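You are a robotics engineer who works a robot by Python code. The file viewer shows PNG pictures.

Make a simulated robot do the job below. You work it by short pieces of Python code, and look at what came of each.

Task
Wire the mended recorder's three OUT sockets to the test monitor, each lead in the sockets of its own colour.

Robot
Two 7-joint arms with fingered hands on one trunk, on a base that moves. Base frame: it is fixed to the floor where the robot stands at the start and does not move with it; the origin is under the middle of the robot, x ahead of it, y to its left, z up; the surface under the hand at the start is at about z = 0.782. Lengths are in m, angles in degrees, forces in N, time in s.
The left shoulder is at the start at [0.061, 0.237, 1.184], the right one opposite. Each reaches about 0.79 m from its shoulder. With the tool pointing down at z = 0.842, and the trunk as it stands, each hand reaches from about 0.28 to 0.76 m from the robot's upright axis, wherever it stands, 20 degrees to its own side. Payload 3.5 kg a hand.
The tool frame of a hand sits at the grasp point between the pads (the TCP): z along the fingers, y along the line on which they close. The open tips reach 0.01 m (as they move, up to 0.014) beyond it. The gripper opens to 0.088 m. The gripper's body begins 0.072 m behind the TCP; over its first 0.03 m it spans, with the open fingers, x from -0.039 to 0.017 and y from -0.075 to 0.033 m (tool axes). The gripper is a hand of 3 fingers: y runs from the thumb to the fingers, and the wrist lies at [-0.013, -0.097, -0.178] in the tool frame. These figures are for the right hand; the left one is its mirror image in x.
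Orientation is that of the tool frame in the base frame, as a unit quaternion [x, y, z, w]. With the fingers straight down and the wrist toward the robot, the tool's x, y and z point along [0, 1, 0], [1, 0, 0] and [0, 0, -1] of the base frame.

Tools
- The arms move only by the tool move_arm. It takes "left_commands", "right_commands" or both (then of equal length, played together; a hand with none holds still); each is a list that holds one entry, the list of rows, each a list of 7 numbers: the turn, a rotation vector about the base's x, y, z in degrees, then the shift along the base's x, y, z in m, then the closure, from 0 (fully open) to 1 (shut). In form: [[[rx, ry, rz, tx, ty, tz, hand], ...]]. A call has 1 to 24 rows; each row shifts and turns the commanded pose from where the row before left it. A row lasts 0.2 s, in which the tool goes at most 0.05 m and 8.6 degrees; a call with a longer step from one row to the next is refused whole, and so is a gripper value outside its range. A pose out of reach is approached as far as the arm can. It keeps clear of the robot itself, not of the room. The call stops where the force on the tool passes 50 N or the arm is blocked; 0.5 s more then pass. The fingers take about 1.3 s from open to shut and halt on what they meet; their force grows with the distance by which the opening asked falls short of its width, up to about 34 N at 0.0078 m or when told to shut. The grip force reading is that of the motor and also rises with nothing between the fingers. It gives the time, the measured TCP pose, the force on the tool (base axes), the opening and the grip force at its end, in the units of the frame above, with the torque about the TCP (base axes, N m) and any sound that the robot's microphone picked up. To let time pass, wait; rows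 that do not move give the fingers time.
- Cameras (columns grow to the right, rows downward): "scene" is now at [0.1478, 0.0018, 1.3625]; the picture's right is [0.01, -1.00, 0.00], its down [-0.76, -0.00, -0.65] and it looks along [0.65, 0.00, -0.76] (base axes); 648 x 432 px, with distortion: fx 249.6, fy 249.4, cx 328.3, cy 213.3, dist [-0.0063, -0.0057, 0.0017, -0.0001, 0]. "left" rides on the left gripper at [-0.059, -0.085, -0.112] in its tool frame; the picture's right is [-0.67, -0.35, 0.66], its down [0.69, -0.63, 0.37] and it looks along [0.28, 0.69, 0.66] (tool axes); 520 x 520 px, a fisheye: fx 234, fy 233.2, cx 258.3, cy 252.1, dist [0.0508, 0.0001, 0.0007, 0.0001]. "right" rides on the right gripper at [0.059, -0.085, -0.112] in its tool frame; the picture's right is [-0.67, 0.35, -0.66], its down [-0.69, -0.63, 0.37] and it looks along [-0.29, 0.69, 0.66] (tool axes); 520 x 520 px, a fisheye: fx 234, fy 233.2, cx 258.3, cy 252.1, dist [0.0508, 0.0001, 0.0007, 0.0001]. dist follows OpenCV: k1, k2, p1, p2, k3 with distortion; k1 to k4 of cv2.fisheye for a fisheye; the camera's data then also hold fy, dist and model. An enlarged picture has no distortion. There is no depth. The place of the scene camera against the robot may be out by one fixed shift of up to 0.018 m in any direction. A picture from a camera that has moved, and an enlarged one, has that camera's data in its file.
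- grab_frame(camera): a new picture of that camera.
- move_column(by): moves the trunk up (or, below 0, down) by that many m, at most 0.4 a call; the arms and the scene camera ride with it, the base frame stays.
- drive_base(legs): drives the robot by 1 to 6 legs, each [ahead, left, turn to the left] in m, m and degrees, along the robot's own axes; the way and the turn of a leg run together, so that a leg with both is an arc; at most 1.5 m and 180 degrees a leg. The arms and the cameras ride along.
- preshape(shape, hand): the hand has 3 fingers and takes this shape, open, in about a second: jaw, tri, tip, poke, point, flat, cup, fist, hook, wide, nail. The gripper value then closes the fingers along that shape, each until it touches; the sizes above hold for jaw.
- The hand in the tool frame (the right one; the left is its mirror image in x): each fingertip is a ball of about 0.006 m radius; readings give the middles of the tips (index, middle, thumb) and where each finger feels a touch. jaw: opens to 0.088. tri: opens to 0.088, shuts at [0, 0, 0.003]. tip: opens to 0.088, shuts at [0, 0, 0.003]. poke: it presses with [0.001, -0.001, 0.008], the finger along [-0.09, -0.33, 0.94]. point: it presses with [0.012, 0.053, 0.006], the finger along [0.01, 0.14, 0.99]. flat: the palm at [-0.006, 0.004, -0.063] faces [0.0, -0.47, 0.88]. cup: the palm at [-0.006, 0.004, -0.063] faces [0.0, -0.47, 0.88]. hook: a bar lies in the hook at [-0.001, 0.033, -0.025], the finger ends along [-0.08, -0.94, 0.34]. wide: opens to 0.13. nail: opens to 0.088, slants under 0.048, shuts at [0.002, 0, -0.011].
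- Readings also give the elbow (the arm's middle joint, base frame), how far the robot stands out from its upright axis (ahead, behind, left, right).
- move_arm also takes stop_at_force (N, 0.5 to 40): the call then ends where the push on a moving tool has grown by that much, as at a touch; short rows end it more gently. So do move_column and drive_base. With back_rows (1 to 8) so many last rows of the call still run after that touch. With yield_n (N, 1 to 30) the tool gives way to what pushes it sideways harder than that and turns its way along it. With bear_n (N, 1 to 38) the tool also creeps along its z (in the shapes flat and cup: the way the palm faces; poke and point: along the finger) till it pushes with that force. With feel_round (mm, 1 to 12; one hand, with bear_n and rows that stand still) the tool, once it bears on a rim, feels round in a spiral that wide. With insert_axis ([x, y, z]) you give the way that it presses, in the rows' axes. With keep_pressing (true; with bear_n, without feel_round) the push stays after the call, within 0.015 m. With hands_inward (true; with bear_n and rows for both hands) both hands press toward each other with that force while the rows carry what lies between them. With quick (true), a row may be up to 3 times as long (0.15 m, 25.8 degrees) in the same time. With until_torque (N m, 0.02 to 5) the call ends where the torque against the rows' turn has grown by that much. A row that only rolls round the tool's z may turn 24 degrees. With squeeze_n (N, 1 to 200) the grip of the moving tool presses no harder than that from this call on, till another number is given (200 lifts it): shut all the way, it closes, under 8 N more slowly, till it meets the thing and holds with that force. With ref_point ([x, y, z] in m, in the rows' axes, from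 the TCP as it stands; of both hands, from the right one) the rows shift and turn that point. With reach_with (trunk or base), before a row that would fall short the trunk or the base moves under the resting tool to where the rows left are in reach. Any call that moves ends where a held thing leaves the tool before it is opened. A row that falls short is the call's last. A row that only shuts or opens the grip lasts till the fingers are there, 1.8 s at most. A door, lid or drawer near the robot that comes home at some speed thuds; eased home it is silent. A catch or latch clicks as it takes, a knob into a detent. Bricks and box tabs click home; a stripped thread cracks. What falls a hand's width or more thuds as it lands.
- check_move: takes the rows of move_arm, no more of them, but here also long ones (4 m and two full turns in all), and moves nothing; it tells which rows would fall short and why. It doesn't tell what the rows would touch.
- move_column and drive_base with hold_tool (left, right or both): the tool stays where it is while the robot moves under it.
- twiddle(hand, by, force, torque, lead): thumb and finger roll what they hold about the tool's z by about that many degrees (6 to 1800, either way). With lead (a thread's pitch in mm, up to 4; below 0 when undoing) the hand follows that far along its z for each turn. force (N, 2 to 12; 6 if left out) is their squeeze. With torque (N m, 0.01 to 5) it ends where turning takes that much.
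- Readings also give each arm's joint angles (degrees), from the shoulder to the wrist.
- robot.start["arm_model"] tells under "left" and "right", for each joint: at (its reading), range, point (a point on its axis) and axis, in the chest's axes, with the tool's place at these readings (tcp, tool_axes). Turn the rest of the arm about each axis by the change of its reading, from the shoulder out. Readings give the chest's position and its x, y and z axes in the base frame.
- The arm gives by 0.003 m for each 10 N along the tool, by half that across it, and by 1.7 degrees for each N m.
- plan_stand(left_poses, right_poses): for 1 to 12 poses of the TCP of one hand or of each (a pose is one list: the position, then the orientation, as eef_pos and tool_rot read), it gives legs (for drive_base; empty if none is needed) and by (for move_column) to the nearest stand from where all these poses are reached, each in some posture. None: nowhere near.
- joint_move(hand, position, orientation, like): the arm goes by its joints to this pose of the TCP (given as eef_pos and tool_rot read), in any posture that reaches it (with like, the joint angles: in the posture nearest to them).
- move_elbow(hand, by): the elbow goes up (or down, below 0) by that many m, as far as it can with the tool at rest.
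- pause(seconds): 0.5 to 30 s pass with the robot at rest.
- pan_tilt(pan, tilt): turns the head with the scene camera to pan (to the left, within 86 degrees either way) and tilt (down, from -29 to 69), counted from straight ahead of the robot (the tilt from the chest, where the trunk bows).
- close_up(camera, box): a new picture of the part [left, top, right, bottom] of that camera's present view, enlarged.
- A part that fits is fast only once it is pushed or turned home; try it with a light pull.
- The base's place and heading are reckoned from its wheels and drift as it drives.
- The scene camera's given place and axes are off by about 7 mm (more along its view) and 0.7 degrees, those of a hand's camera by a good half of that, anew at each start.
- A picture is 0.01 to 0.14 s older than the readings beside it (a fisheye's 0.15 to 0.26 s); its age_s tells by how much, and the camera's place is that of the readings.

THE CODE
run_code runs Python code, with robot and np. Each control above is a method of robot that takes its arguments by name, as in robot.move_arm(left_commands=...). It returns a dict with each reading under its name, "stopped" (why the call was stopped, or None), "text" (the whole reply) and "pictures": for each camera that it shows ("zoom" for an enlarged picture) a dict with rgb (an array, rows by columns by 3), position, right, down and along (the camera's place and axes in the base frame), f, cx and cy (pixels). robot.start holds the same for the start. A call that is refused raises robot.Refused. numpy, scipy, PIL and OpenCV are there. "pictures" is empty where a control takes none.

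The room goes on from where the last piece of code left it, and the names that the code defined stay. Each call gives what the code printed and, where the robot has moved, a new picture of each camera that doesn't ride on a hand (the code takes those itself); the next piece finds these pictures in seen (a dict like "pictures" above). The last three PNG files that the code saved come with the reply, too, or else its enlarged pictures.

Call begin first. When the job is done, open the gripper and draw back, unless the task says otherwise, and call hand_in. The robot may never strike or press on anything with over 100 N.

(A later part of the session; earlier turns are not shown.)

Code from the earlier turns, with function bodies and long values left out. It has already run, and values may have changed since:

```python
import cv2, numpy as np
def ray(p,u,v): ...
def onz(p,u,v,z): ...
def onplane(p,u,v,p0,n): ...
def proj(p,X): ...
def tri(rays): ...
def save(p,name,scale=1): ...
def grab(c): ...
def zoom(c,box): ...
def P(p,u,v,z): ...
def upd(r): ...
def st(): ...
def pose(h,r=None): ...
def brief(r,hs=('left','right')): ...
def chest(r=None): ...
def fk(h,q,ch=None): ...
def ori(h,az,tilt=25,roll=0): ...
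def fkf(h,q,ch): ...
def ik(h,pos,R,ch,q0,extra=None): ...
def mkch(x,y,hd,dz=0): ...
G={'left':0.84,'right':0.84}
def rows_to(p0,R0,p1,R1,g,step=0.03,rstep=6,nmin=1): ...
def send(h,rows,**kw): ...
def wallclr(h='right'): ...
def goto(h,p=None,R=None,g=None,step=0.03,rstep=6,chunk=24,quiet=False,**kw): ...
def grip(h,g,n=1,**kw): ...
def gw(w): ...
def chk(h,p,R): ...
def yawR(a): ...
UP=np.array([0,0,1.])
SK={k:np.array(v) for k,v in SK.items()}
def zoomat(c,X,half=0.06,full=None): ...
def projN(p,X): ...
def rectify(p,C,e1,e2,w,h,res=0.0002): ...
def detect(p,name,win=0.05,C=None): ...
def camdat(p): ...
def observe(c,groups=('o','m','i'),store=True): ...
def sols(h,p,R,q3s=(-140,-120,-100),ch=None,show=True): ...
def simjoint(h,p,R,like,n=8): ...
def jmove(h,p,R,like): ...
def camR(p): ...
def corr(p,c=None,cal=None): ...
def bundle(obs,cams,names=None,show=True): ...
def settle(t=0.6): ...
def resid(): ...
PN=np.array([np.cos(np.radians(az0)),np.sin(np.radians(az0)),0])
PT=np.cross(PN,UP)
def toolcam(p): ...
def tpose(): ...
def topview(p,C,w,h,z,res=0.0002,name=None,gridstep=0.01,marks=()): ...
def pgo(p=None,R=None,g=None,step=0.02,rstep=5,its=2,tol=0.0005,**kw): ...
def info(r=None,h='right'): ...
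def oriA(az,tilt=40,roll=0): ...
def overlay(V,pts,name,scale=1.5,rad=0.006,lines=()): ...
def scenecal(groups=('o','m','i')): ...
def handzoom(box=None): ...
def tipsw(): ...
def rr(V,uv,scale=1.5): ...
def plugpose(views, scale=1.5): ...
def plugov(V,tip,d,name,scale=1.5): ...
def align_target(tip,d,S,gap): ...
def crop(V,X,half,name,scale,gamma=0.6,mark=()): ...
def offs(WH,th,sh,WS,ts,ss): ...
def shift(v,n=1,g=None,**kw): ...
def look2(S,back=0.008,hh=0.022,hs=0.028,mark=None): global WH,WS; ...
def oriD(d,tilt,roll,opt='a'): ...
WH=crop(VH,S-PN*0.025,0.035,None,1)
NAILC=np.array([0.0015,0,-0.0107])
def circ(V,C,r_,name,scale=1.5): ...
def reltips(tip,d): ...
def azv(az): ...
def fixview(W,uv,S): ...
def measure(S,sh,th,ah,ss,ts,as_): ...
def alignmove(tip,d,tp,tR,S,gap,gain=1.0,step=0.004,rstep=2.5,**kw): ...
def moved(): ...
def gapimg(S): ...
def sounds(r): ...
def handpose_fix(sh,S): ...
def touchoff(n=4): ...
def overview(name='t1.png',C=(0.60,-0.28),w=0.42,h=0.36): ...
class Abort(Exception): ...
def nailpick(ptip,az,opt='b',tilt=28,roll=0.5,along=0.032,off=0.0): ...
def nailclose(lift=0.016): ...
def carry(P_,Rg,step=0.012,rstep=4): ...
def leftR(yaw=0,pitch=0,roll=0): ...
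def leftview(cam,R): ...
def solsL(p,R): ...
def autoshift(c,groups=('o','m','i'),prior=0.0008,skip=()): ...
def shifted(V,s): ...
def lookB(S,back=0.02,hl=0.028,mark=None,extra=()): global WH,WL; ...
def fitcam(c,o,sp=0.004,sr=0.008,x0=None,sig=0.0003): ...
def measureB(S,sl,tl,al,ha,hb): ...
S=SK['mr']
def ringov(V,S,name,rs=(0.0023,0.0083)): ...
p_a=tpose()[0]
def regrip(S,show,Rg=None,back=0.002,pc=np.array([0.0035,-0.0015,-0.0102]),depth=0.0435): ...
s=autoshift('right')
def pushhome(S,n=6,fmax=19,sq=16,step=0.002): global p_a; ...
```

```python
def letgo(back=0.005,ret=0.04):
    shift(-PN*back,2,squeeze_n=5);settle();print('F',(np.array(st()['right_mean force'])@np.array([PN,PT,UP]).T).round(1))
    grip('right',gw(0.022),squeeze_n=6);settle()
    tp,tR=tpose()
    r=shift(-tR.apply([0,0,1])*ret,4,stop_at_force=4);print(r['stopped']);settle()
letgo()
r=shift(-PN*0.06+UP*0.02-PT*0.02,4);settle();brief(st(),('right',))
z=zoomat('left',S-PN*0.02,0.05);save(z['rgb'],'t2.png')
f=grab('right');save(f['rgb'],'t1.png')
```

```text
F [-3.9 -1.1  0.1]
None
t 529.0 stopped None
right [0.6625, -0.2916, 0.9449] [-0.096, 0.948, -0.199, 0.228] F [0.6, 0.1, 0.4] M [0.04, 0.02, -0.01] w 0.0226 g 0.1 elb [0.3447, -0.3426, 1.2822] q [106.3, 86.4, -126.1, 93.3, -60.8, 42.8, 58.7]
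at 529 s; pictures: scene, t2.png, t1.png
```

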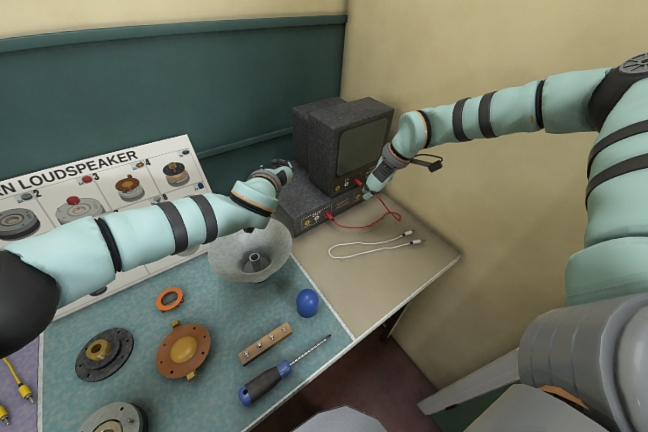

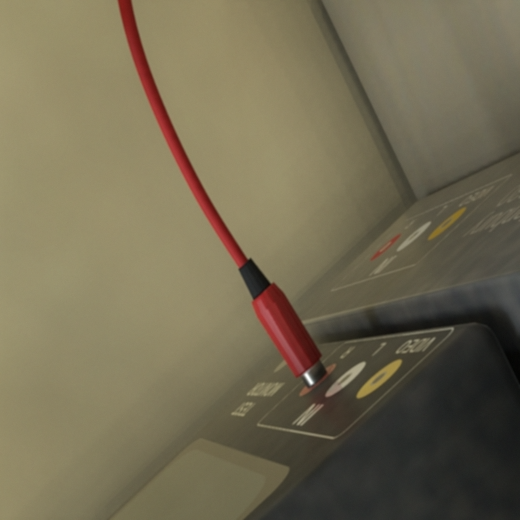

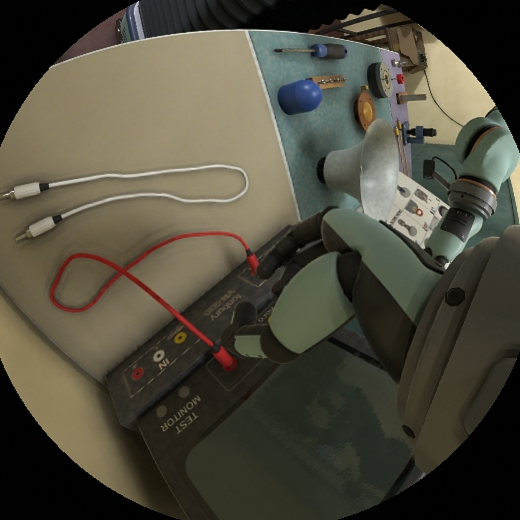

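```python
print(robot.start['arm_model']['right'])
s=autoshift('right')
V=shifted(grab('right'),s)
topview(V,(0.60,-0.27),0.42,0.36,0.785,0.0005,'t1.png',0.02)
V=zoomat('scene',np.array([0.58,-0.3,0.785]),0.2)
topview(V,(0.60,-0.27),0.42,0.36,0.785,0.0005,'t2.png',0.02);
```

```text
{'at': [161.88, 51.27, -136.61, 122.34, 111.69, -47.84, 98.88], 'range': [[-66.0, 170.0], [-23.0, 147.0], [-147.0, 147.0], [2.0, 144.0], [-164.0, 164.0], [-164.0, 164.0], [-172.0, 172.0]], 'point': [[0.0374, -0.1741, 0.0008], [0.0435, -0.2301, 0.0379], [0.0666, -0.2575, 0.1208], [0.1439, -0.3046, 0.3134], [0.2127, -0.2429, 0.2879], [0.3193, -0.1152, 0.1871], [0.357, -0.1152, 0.1471]], 'axis': [[-0.0005, -0.9556, 0.2946], [0.9511, -0.0915, -0.2951], [0.2556, -0.3036, 0.9179], [-0.5272, 0.7521, 0.3955], [0.5479, 0.6566, -0.5183], [0.9654, 0.1332, 0.2244], [0.6869, 0.0007, -0.7267]], 'slides': [False, False, False, False, False, False, False], 'tcp': [0.4353, -0.1024, 0.0212], 'tool_axes': [[0.0002, 1.0, 0.0012], [0.9938, -0.0004, 0.1112], [0.1112, 0.0012, -0.9938]]}
right ['iy', 'iw', 'ir']
  shift mm [-0.6  0.4 -0.3] res [0.2 0.  0.2]
at 529 s; pictures: t1.png, t2.png
```

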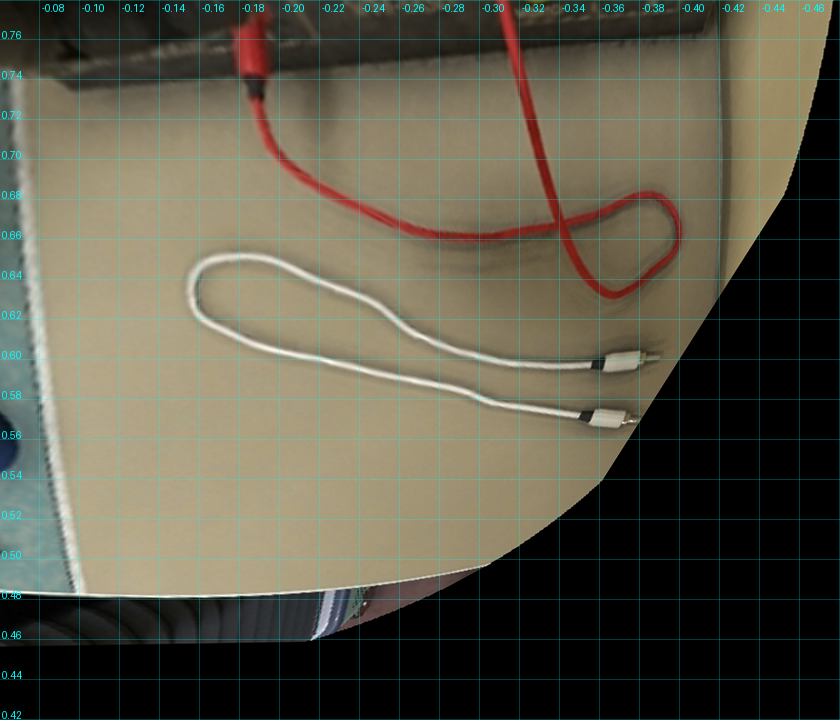

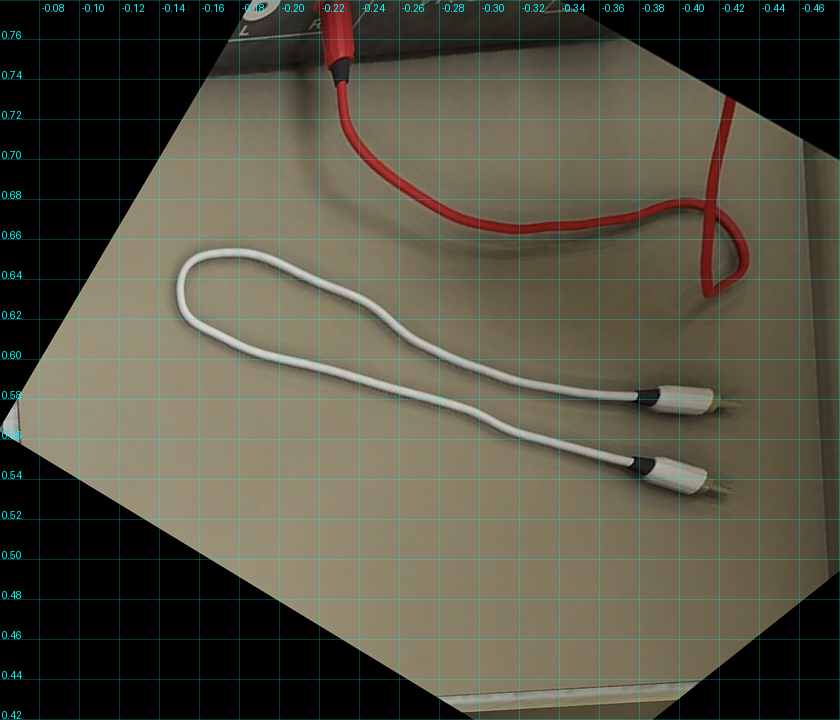

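```python
for nm,P_,R_ in [('w2',[0.542,-0.395,0.788],ori('right',-107,28,0.5)),('w1',[0.578,-0.397,0.788],ori('right',-92,28,0.5)),('mid',[0.6,-0.3,0.85],ori('right',-45,28,10)),('ow',SK['ow']-PN*0.04,ori('right',5.5,28,28)),('mw',SK['mw']-PN*0.04,ori('right',5.5,28,28))]:
    print(nm);sols('right',np.array(P_)-R_.apply(NAILC),R_,q3s=(-135,-115))
```

```text
w2
     [  82   80 -135  103   28  -57  120] elb [ 0.364 -0.353  1.205]
     [  67   85 -115  103   30  -59  110] elb [ 0.332 -0.369  1.187]
w1
     [  81   79 -135   97   12  -43  115] elb [ 0.366 -0.351  1.204]
     [  68   84 -115   97   17  -44  101] elb [ 0.335 -0.367  1.185]
mid
     [  95   87 -135  107   11  -15   57] elb [ 0.342 -0.357  1.249]
     [  88   89 -126  107 -162   16 -148] elb [ 0.331 -0.363  1.239]
     [  80   91 -115  107   35  -18   29] elb [ 0.32  -0.37   1.228]
     [  80   91 -115  107 -154   18 -160] elb [ 0.32  -0.37   1.227]
ow
     [  98   55 -135   85  -53   13   81] elb [ 0.469 -0.254  1.229]
     [  98   56 -135   85  133  -13  -92] elb [ 0.469 -0.255  1.229]
     [  87   62 -115   86  -85   25   96] elb [ 0.446 -0.288  1.197]
     [  87   62 -115   86  108  -26  -71] elb [ 0.446 -0.288  1.197]
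mw
     [ 102   68 -135   76  -34   33   43] elb [ 0.429 -0.296  1.257]
     [ 102   68 -135   76  162  -34 -119] elb [ 0.428 -0.297  1.256]
     [  91   73 -115   76  -59   40   56] elb [ 0.41  -0.319  1.229]
     [  91   73 -115   76  142  -40 -104] elb [ 0.41  -0.319  1.229]
at 529 s; pictures: none, as the robot has not moved
```

```python
Rg=ori('right',-107,28,0.5)
q=simjoint('right',[0.55,-0.36,0.94],Rg,[95,80,-135,110,28,-57,120])
```

```text
target [ 110.  100. -134.  124.   55.  -72.   93.] 0.0 0.0
 tcp [ 0.659 -0.292  0.945] cam [ 0.563 -0.348  1.049] wr [ 0.596 -0.317  1.136] elb [ 0.349 -0.345  1.28 ]
 tcp [ 0.678 -0.266  0.958] cam [ 0.557 -0.319  1.034] wr [ 0.58  -0.312  1.13 ] elb [ 0.339 -0.35   1.28 ]
 tcp [ 0.692 -0.259  0.973] cam [ 0.553 -0.291  1.027] wr [ 0.564 -0.306  1.124] elb [ 0.329 -0.354  1.281]
 tcp [ 0.697 -0.27   0.983] cam [ 0.55  -0.269  1.024] wr [ 0.548 -0.298  1.118] elb [ 0.319 -0.358  1.281]
 tcp [ 0.687 -0.295  0.983] cam [ 0.545 -0.254  1.023] wr [ 0.531 -0.291  1.113] elb [ 0.308 -0.361  1.28 ]
 tcp [ 0.658 -0.323  0.972] cam [ 0.537 -0.245  1.021] wr [ 0.514 -0.282  1.109] elb [ 0.298 -0.365  1.279]
 tcp [ 0.612 -0.347  0.956] cam [ 0.522 -0.24   1.017] wr [ 0.497 -0.273  1.106] elb [ 0.288 -0.367  1.278]
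 tcp [ 0.55 -0.36  0.94] cam [ 0.5   -0.235  1.012] wr [ 0.48  -0.263  1.104] elb [ 0.277 -0.37   1.277]
at 529 s; pictures: none, as the robot has not moved
```

```python
q=simjoint('right',[0.62,-0.25,0.885],ori('right',-70,28,0.5),[95,80,-138,105,20,-35,90])
sols('right',[0.58,-0.33,0.84],ori('right',-100,28,0.5),q3s=(-138,));sols('right',[0.545,-0.39,0.82],ori('right',-107,28,0.5),q3s=(-138,));
```

```text
target [ 104.   82. -136.  120.   25.  -48.   91.] 0.0 0.0
 tcp [ 0.659 -0.292  0.945] cam [ 0.563 -0.348  1.049] wr [ 0.596 -0.317  1.136] elb [ 0.349 -0.345  1.28 ]
 tcp [ 0.67  -0.258  0.94 ] cam [ 0.559 -0.315  1.027] wr [ 0.587 -0.301  1.12 ] elb [ 0.352 -0.344  1.279]
 tcp [ 0.678 -0.233  0.937] cam [ 0.554 -0.283  1.01 ] wr [ 0.577 -0.286  1.105] elb [ 0.354 -0.343  1.277]
 tcp [ 0.682 -0.219  0.933] cam [ 0.548 -0.254  0.996] wr [ 0.566 -0.27   1.091] elb [ 0.357 -0.342  1.275]
 tcp [ 0.68  -0.216  0.926] cam [ 0.54  -0.228  0.985] wr [ 0.552 -0.256  1.079] elb [ 0.36  -0.341  1.274]
 tcp [ 0.67  -0.222  0.914] cam [ 0.531 -0.208  0.975] wr [ 0.538 -0.241  1.067] elb [ 0.363 -0.34   1.272]
 tcp [ 0.65  -0.234  0.9  ] cam [ 0.52  -0.192  0.966] wr [ 0.522 -0.228  1.057] elb [ 0.366 -0.339  1.271]
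 tcp [ 0.62  -0.25   0.885] cam [ 0.505 -0.18   0.957] wr [ 0.506 -0.215  1.049] elb [ 0.368 -0.338  1.269]
     [  96   79 -138  114   38  -63  113] elb [ 0.378 -0.338  1.246]
     [  91   84 -138  109   33  -59  115] elb [ 0.351 -0.356  1.235]
at 529 s; pictures: none, as the robot has not moved
```

```python
r=jmove('right',[0.62,-0.25,0.885],ori('right',-70,28,0.5),q)
r=goto('right',[0.58,-0.33,0.845],ori('right',-100,28,0.5),g=gw(0.024),step=0.02,rstep=5,chunk=3)
Rg=ori('right',-107,28,0.5)
r=goto('right',np.array([0.5425,-0.395,0.822])-Rg.apply(NAILC),Rg,step=0.015,rstep=4,chunk=2)
settle()
V=zoomat('right',np.array([0.55,-0.395,0.788]),0.07)
topview(V,(0.555,-0.39),0.12,0.12,0.788,0.00017,'t1.png',0.01,marks=tipsw());save(V['rgb'],'t2.png')
print(tipsw().round(4))
```

```text
t 531.2 stopped None
right [0.619, -0.2502, 0.8841] [0.556, 0.795, -0.141, 0.195] F [0.5, 0.8, -0.1] M [0.0, 0.02, 0.01] w 0.0226 g 0.0 elb [0.3584, -0.3402, 1.2664] q [101.9, 83.8, -133.4, 120.5, 26.3, -48.7, 87.9]
right at [ 0.581  -0.33    0.8467] err [0.001  0.     0.0017] 0.28 F [0.5, 0.3, 0.2] w 0.0239 g 0.0 elb [0.3465, -0.3513, 1.2308] q [86.1, 85.2, -122.4, 114.8, 40.4, -66.3, 103.9]
right at [ 0.5409 -0.3997  0.8124] err [ 0.0003  0.0013 -0.0009] 0.4 F [-0.6, 0.8, -0.4] w 0.0239 g 0.1 elb [0.3222, -0.3668, 1.217] q [77.5, 89.1, -122.4, 108.3, 32.2, -59.1, 108.0]
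[[ 0.5616 -0.4     0.8215]
 [ 0.5424 -0.3877  0.8525]
 [ 0.527  -0.3882  0.8231]]
at 537 s; pictures: scene, t1.png, t2.png
```

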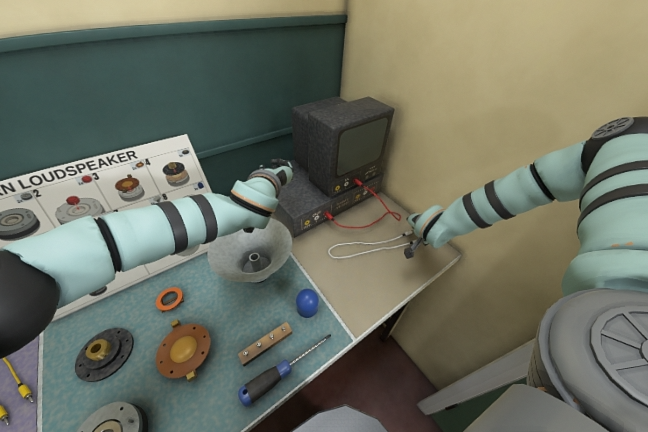

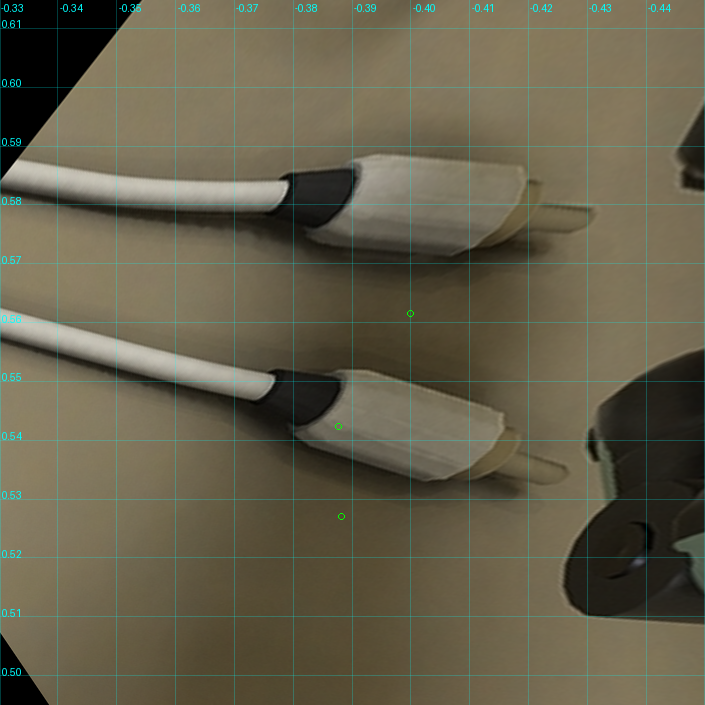

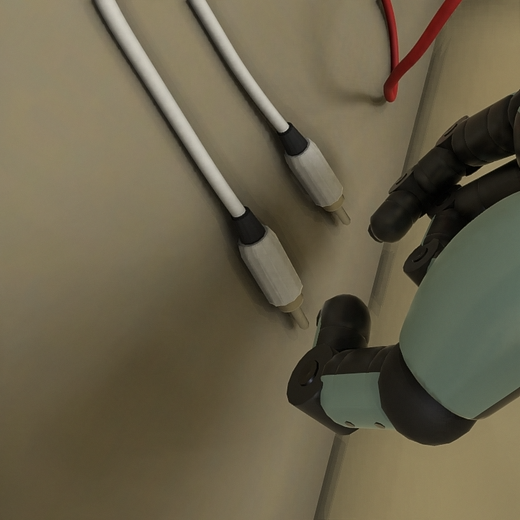

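```python
r=upd(robot.move_elbow(hand='right',by=0.02));print(r['right_elbow'],r['right_joint angles'])
gp=nailpick((0.5338,-0.4268),-106.2,along=0.031)
nailclose(lift=0.008)
```

```text
[0.3531, -0.3521, 1.2365] [89.5, 83.3, -140.1, 106.9, 29.4, -56.5, 117.6]
at [ 0.5392 -0.4038  0.7979] err mm [-1.4 -0.7 -1.3] 0.53 F [0.24, 0.04, 0.53] w 0.0239 g 0.1 elb [0.3513, -0.3532, 1.2224] q [86.0, 82.8, -138.1, 105.5, 27.7, -56.3, 118.8]
at [ 0.5394 -0.402   0.7871] err mm [-1.2  1.1 -1.1] 0.19 F [0.11, 0.17, -0.08] w 0.0239 g 0.0 elb [0.3482, -0.3563, 1.2118] q [80.9, 83.1, -132.5, 104.6, 27.2, -56.6, 117.0]
stopped in row 7 (right hand): the force on the tool changed by as much as was asked; the commanded pose now lies on the row's line, as far along as the tool got
[[0.5598, -0.4012, 0.7932], [0.54, -0.3885, 0.8221], [0.5245, -0.3891, 0.7928]] [[0.0042, 0.0348, -0.0112], None, None] [-0.36, 0.29, 0.39]
[[0.5507, -0.3967, 0.7907], [0.5433, -0.3856, 0.8283], [0.5312, -0.3912, 0.7924]] 0.0056 [0.89, 0.34, 1.33]
None
touch-centre (tool) mm [[-2.5, -3.9, 4.7], [-2.0, 4.9, 5.4]] axial [-5.3  2.9] perp up [-1.1 -1.4] [[0.0026, 0.0072, -0.0098], [-0.0071, -0.002, -0.0493], [0.0007, -0.0124, -0.0105]] F [-0.2 -0.3 -0.4]
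at 549 s; pictures: scene, t1.png
```

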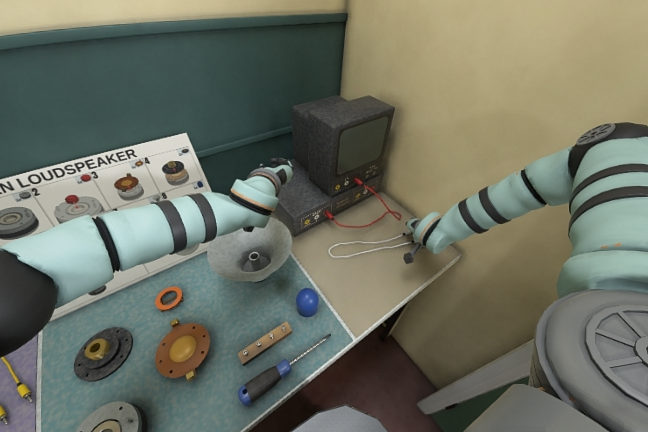

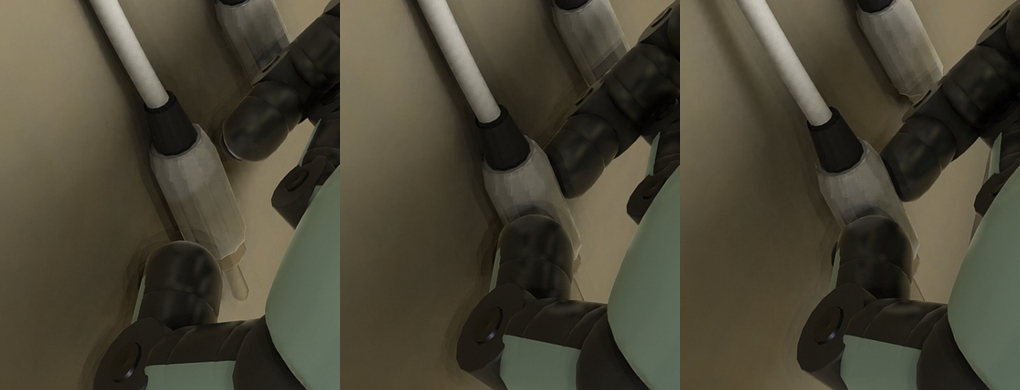

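```python
r=shift([-0.036,0.018,0],6);print(r['stopped'],r['right_elbow'],r['right_width'])
r=shift([0,0,-0.011],11,stop_at_force=2.5);print(r['stopped']);settle();print(tipsw().round(4).tolist())
grip('right',gw(0.024),squeeze_n=6);settle()
r=shift([0.005,0,0.032],4);print(r['stopped'],r['right_elbow'])
Rg=ori('right',-93.5,28,0.5)
r=goto('right',np.array([0.58,-0.40,0.822])-Rg.apply(NAILC),Rg,step=0.015,rstep=4,chunk=3)
settle()
V=zoomat('right',np.array([0.56,-0.395,0.788]),0.09)
topview(V,(0.555,-0.39),0.14,0.14,0.788,0.0002,'t1.png',0.01,marks=tipsw());save(V['rgb'],'t2.png')
print(tipsw().round(4))
```

```text
None [0.3104, -0.3685, 1.2099] 0.0038
stopped in row 11 (right hand): the force on the tool changed by as much as was asked; the commanded pose now lies on the row's line, as far along as the tool got
[[0.5133, -0.3793, 0.7909], [0.5076, -0.3683, 0.8306], [0.4949, -0.3741, 0.793]]
None [0.3023, -0.3742, 1.2178]
right at [ 0.5794 -0.4036  0.8144] err [-0.0001  0.0027  0.0011] 0.3 F [0.6, -0.1, 0.7] w 0.0243 g 0.1 elb [0.3244, -0.3647, 1.2171] q [78.1, 88.7, -122.0, 102.5, 21.8, -44.6, 97.6]
[[ 0.5984 -0.4006  0.8204]
 [ 0.5776 -0.3934  0.8513]
 [ 0.5611 -0.3982  0.8217]]
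at 559 s; pictures: scene, t1.png, t2.png
```

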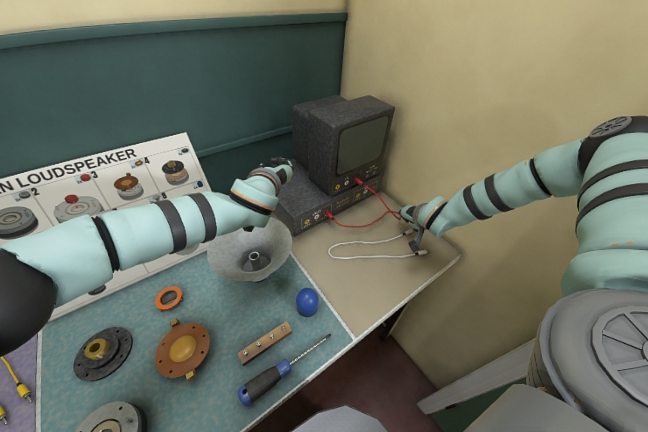

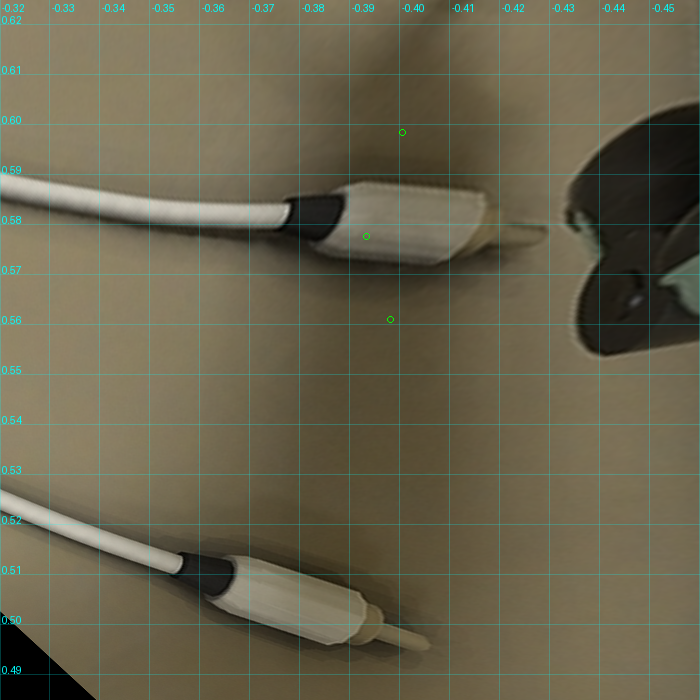

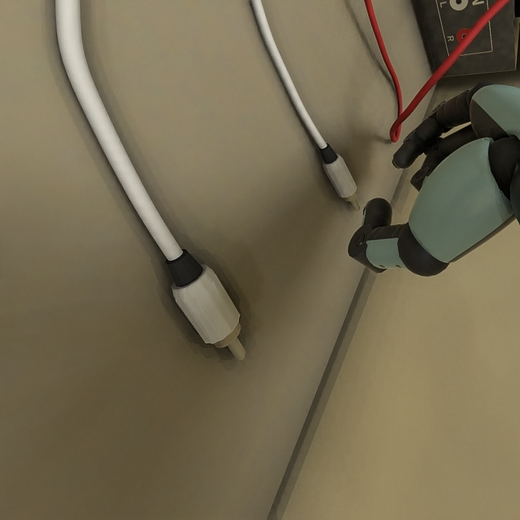

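```python
gp=nailpick((0.5775,-0.4293),-94.5,along=0.030)
a0=handzoom();save(a0['rgb'],'t1.png')
```

```text
at [ 0.5799 -0.4049  0.7999] err mm [0.6 0.8 0.6] 0.26 F [0.07, 0.04, 0.05] w 0.0243 g 0.1 elb [0.3331, -0.3661, 1.2025] q [75.7, 86.5, -121.1, 100.5, 21.2, -45.2, 100.1]
at [ 0.5807 -0.4062  0.7887] err mm [ 1.4 -0.4  0.4] 0.42 F [-0.22, -0.31, 0.22] w 0.0243 g 0.0 elb [0.3391, -0.3595, 1.1982] q [73.7, 84.9, -120.3, 98.9, 20.3, -45.3, 101.9]
stopped in row 11 (right hand): the force on the tool changed by as much as was asked; the commanded pose now lies on the row's line, as far along as the tool got
[[0.5975, -0.402, 0.7893], [0.5763, -0.3936, 0.8192], [0.5595, -0.3979, 0.7897]] [[0.004, 0.0161, -0.0041], None, None] [-0.02, -0.31, 0.8]
at 565 s; pictures: scene, t1.png
```

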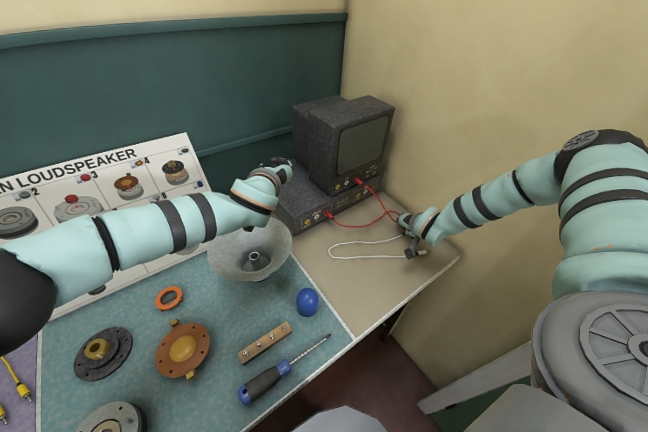

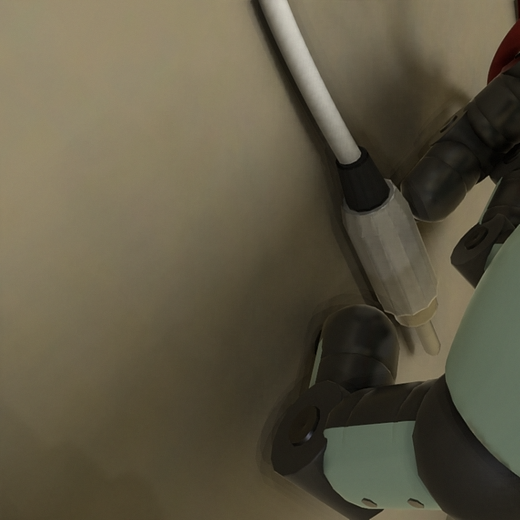

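```python
nailclose()
print(st()['right_width'],st()['right_grip_force'])
```

```text
[[0.5878, -0.3993, 0.7889], [0.5778, -0.3907, 0.8245], [0.5669, -0.3977, 0.7919]] 0.0065 [0.96, -0.32, 1.73]
None
touch-centre (tool) mm [[0.7, -3.8, -0.3], [0.2, 4.1, 1.5]] axial [-3.6  3.9] perp up [-0.  -0.3] [[0.0027, 0.0068, -0.0095], [-0.0069, -0.0024, -0.045], [0.0014, -0.0123, -0.0124]] F [ 0.2 -0.4 -0.3]
0.0062 3.4
at 570 s; pictures: scene, t1.png
```

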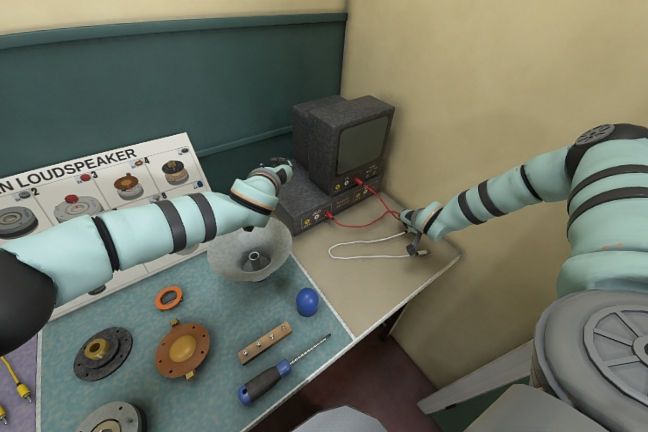

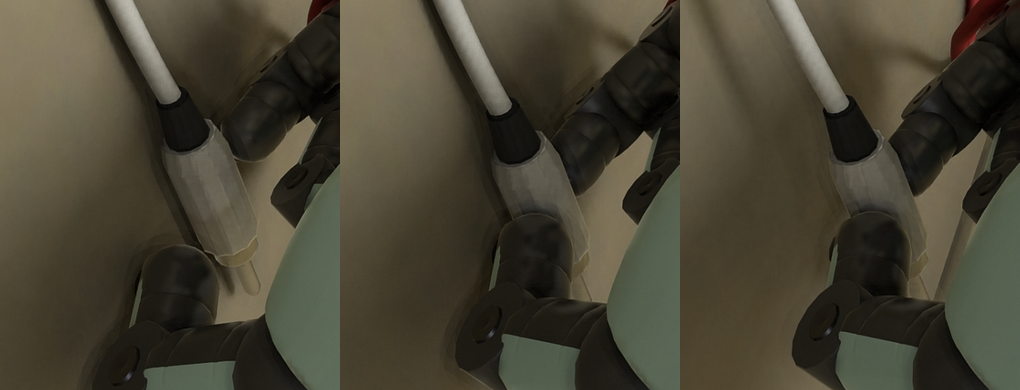

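```python
carry([0.572,-0.38,0.83],ori('right',-88,28,2))
carry([0.585,-0.32,0.85],ori('right',-55,28,8))
settle();a0=handzoom()
overview('t2.png',C=(0.58,-0.25),w=0.46,h=0.40)
save(a0['rgb'],'t1.png')
```

```text
w 0.0062 g 3.9 F [0.7, -0.8, 0.6] elb [0.3149, -0.3666, 1.2205] q [78.0, 91.3, -120.6, 107.0, 20.4, -43.6, 92.5]
w 0.0062 g 3.4 F [-0.5, -0.3, -0.3] elb [0.3099, -0.3639, 1.242] q [88.3, 93.1, -127.3, 110.1, 15.2, -21.8, 59.2]
at 574 s; pictures: scene, t2.png, t1.png
```

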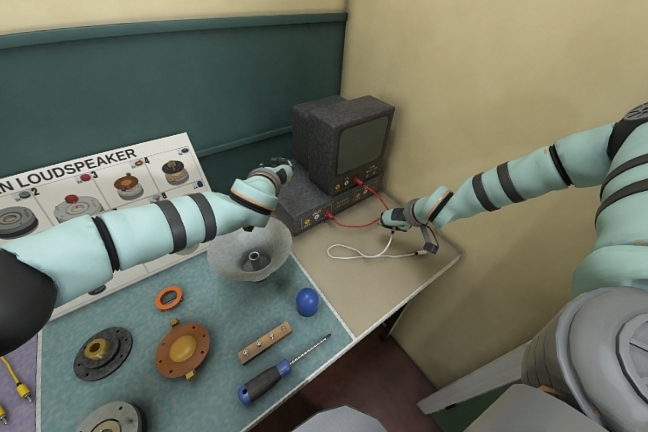

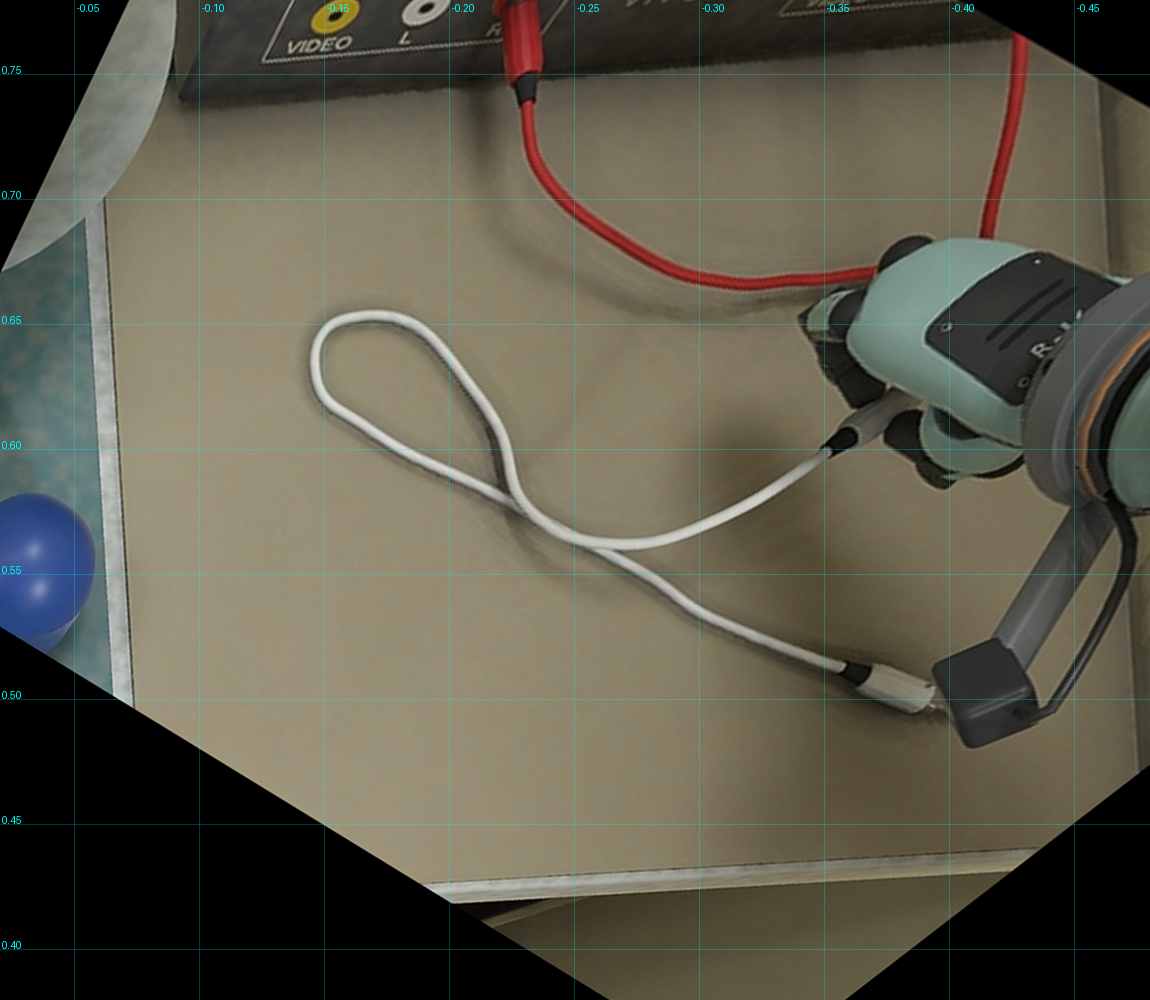

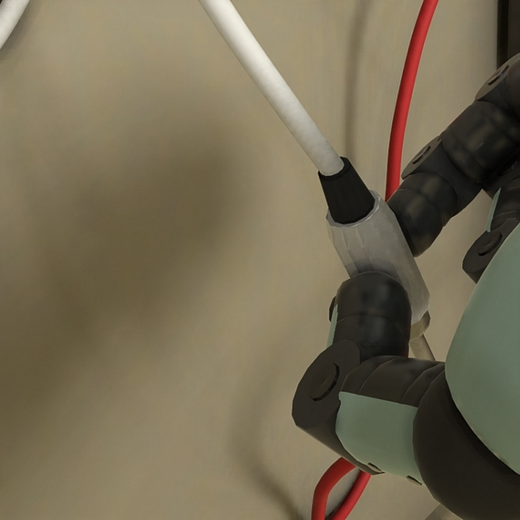

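```python
carry([0.625,-0.26,0.875],ori('right',-28,28,14))
carry([0.655,-0.19,0.875],ori('right',-5,28,22))
settle();a0=handzoom()
overview('t2.png',C=(0.58,-0.25),w=0.46,h=0.40)
save(a0['rgb'],'t1.png')
```

```text
w 0.0062 g 3.3 F [0.0, 0.2, 0.1] elb [0.3746, -0.325, 1.281] q [108.1, 78.8, -146.2, 105.1, 28.6, -4.3, 28.5]
w 0.0049 g 3.9 F [-0.5, 0.0, -0.4] elb [0.4139, -0.2997, 1.2747] q [105.0, 70.8, -135.9, 103.1, 100.0, -12.2, -54.3]
at 579 s; pictures: scene, t2.png, t1.png
```

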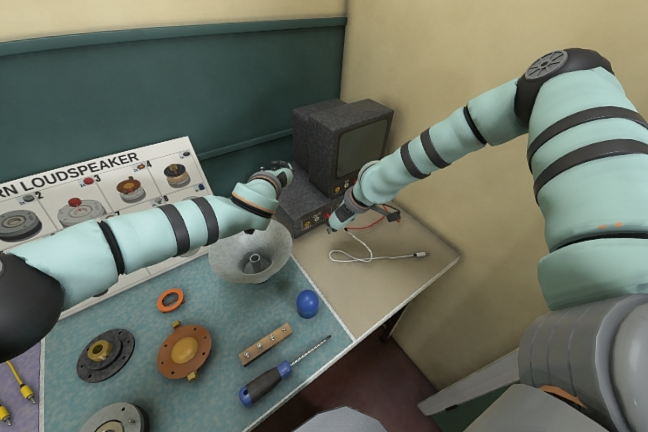

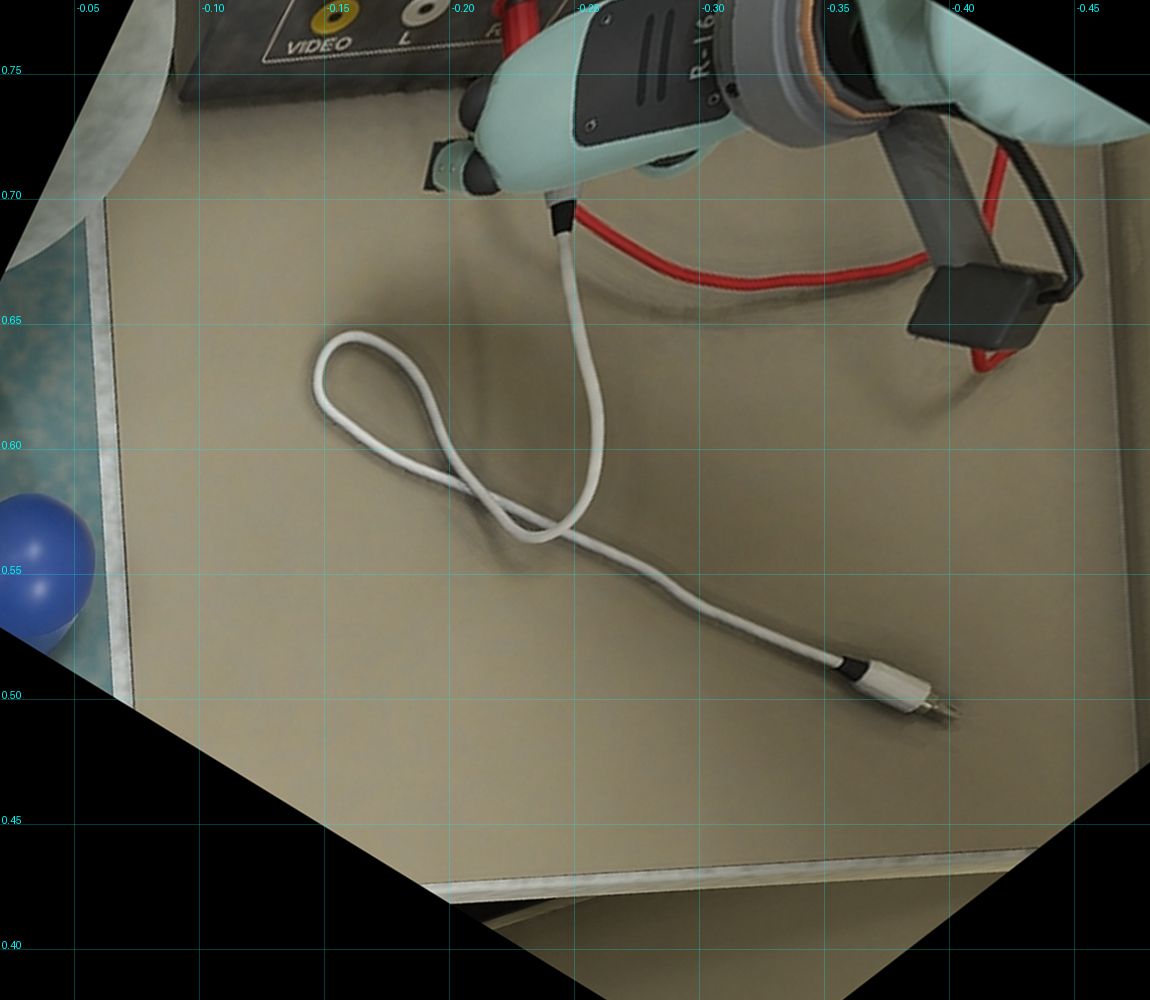

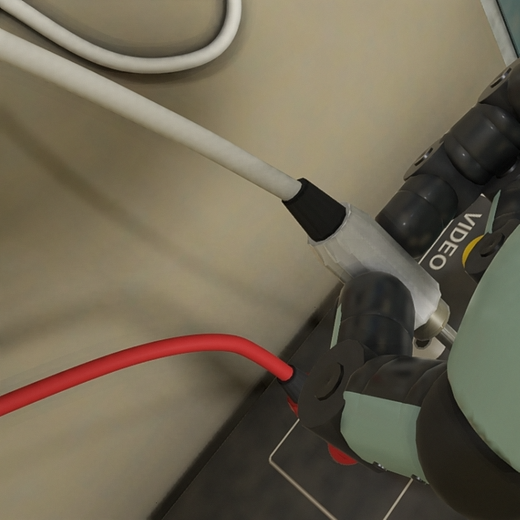

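```python
S=SK['ow']
carry(S-PN*0.07+UP*0.025-PT*0.006,ori('right',3,26,26))
carry(S-PN*0.062-PT*0.003,ori('right',5.5,24,28))
settle();touchoff(2)
lookB(S,back=0.035,hl=0.045)
f=grab('left');save(f['rgb'],'t3.png')
```

```text
w 0.0048 g 3.5 F [0.9, 0.3, 0.3] elb [0.4351, -0.2858, 1.2401] q [98.1, 65.7, -126.9, 96.5, 106.5, -20.9, -62.8]
w 0.0048 g 3.8 F [0.4, 0.7, -0.3] elb [0.4454, -0.2801, 1.2194] q [93.4, 62.7, -124.0, 91.0, 109.4, -23.1, -67.3]
touch-centre (tool) mm [[-1.4, -2.9, 2.7], [1.0, 4.1, 0.9]] axial [ 2.4 -0.5] perp up [-1.9 -1.2] [[0.0025, 0.0063, -0.0095], [-0.0068, -0.0027, -0.0458], [0.0021, -0.0119, -0.0106]] F [0.1 0.2 0. ]
right ['iy', 'iw']
  shift mm [ 0.1  0.5 -0.6] res [0.1 0.2]
at 584 s; pictures: scene, t1.png, t2.png, t3.png
```

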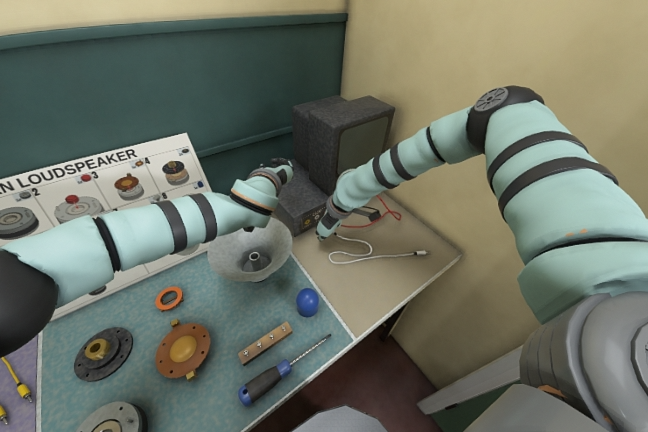

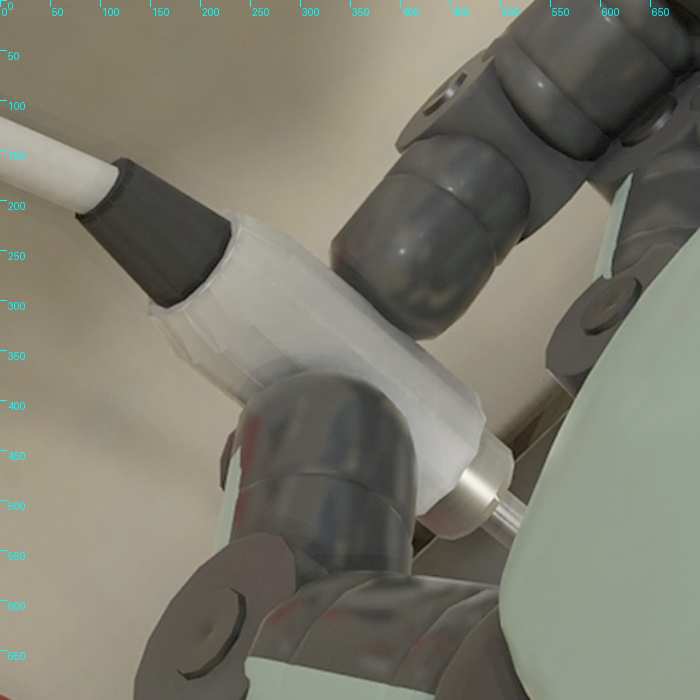

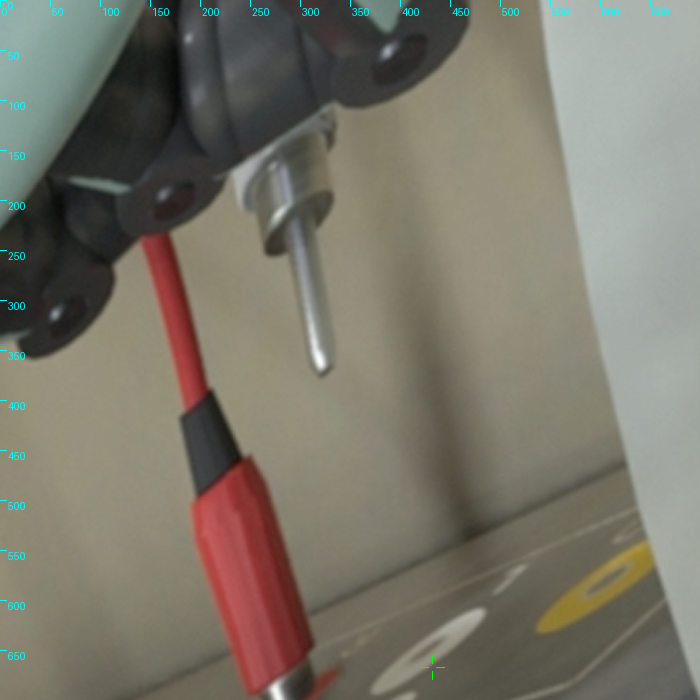

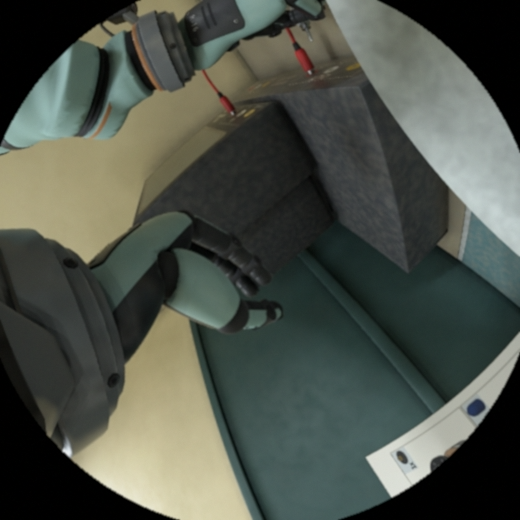

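```python
m=measureB(S,(428.5,651),(324,376),(298,222),(102,186),(512,524))
plugov(WH,m[0],m[1],'t1.png',1)
```

```text
tip-socket mm: axial -33.4 right -5.7 up 8.5 az 20.6 el 18.6 plane angle 61
in tool: tip [-0.028  -0.0011 -0.0067] d [-0.9971  0.0746  0.0114] mid [ 0.0039 -0.0034 -0.007 ]
at 584 s; pictures: t1.png
```

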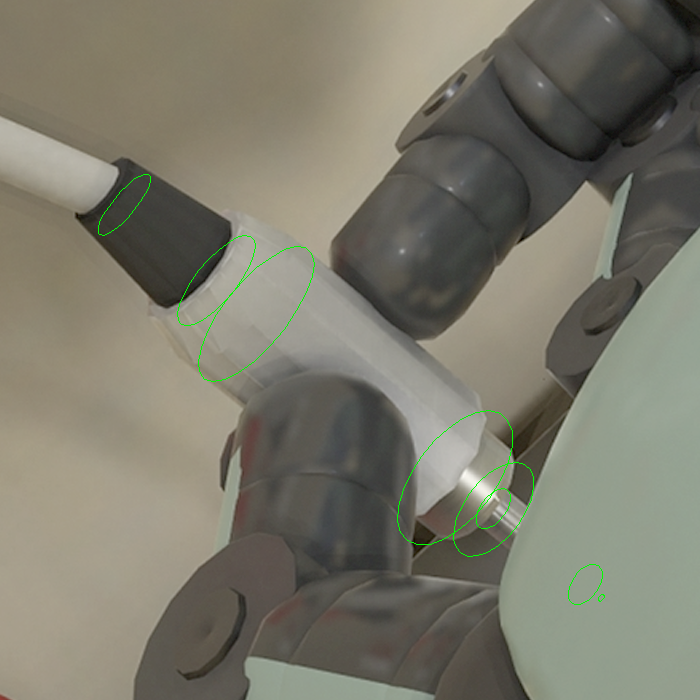

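```python
tip,d,tp,tR=m
tl=tR.inv().apply(tip-d*0.0015-tp);dl=tR.inv().apply(d)
Rg=ori('right',3,13,28)
print('d new',Rg.apply(dl)@np.array([PN,PT,UP]).T)
r=send('right',rows_to(tp,tR,S-PN*0.008-Rg.apply(tl),Rg,G['right'],0.004,2.0),stop_at_force=3);print(r['stopped']);settle()
print(st()['right_joint angles'],st()['right_width'],st()['right_grip_force'],st()['right_mean force'])
lookB(S,back=0.012,hl=0.028)
z=zoomat('left',S-PN*0.02+UP*0.06,0.11);save(z['rgb'],'t3.png')
```

```text
d new [ 0.9806 -0.1224  0.1532]
None
[89.7, 55.1, -116.7, 74.6, 129.4, -42.3, -68.6] 0.0059 3.8 [0.48, -0.21, -0.11]
right []
at 586 s; pictures: scene, t1.png, t2.png, t3.png
```

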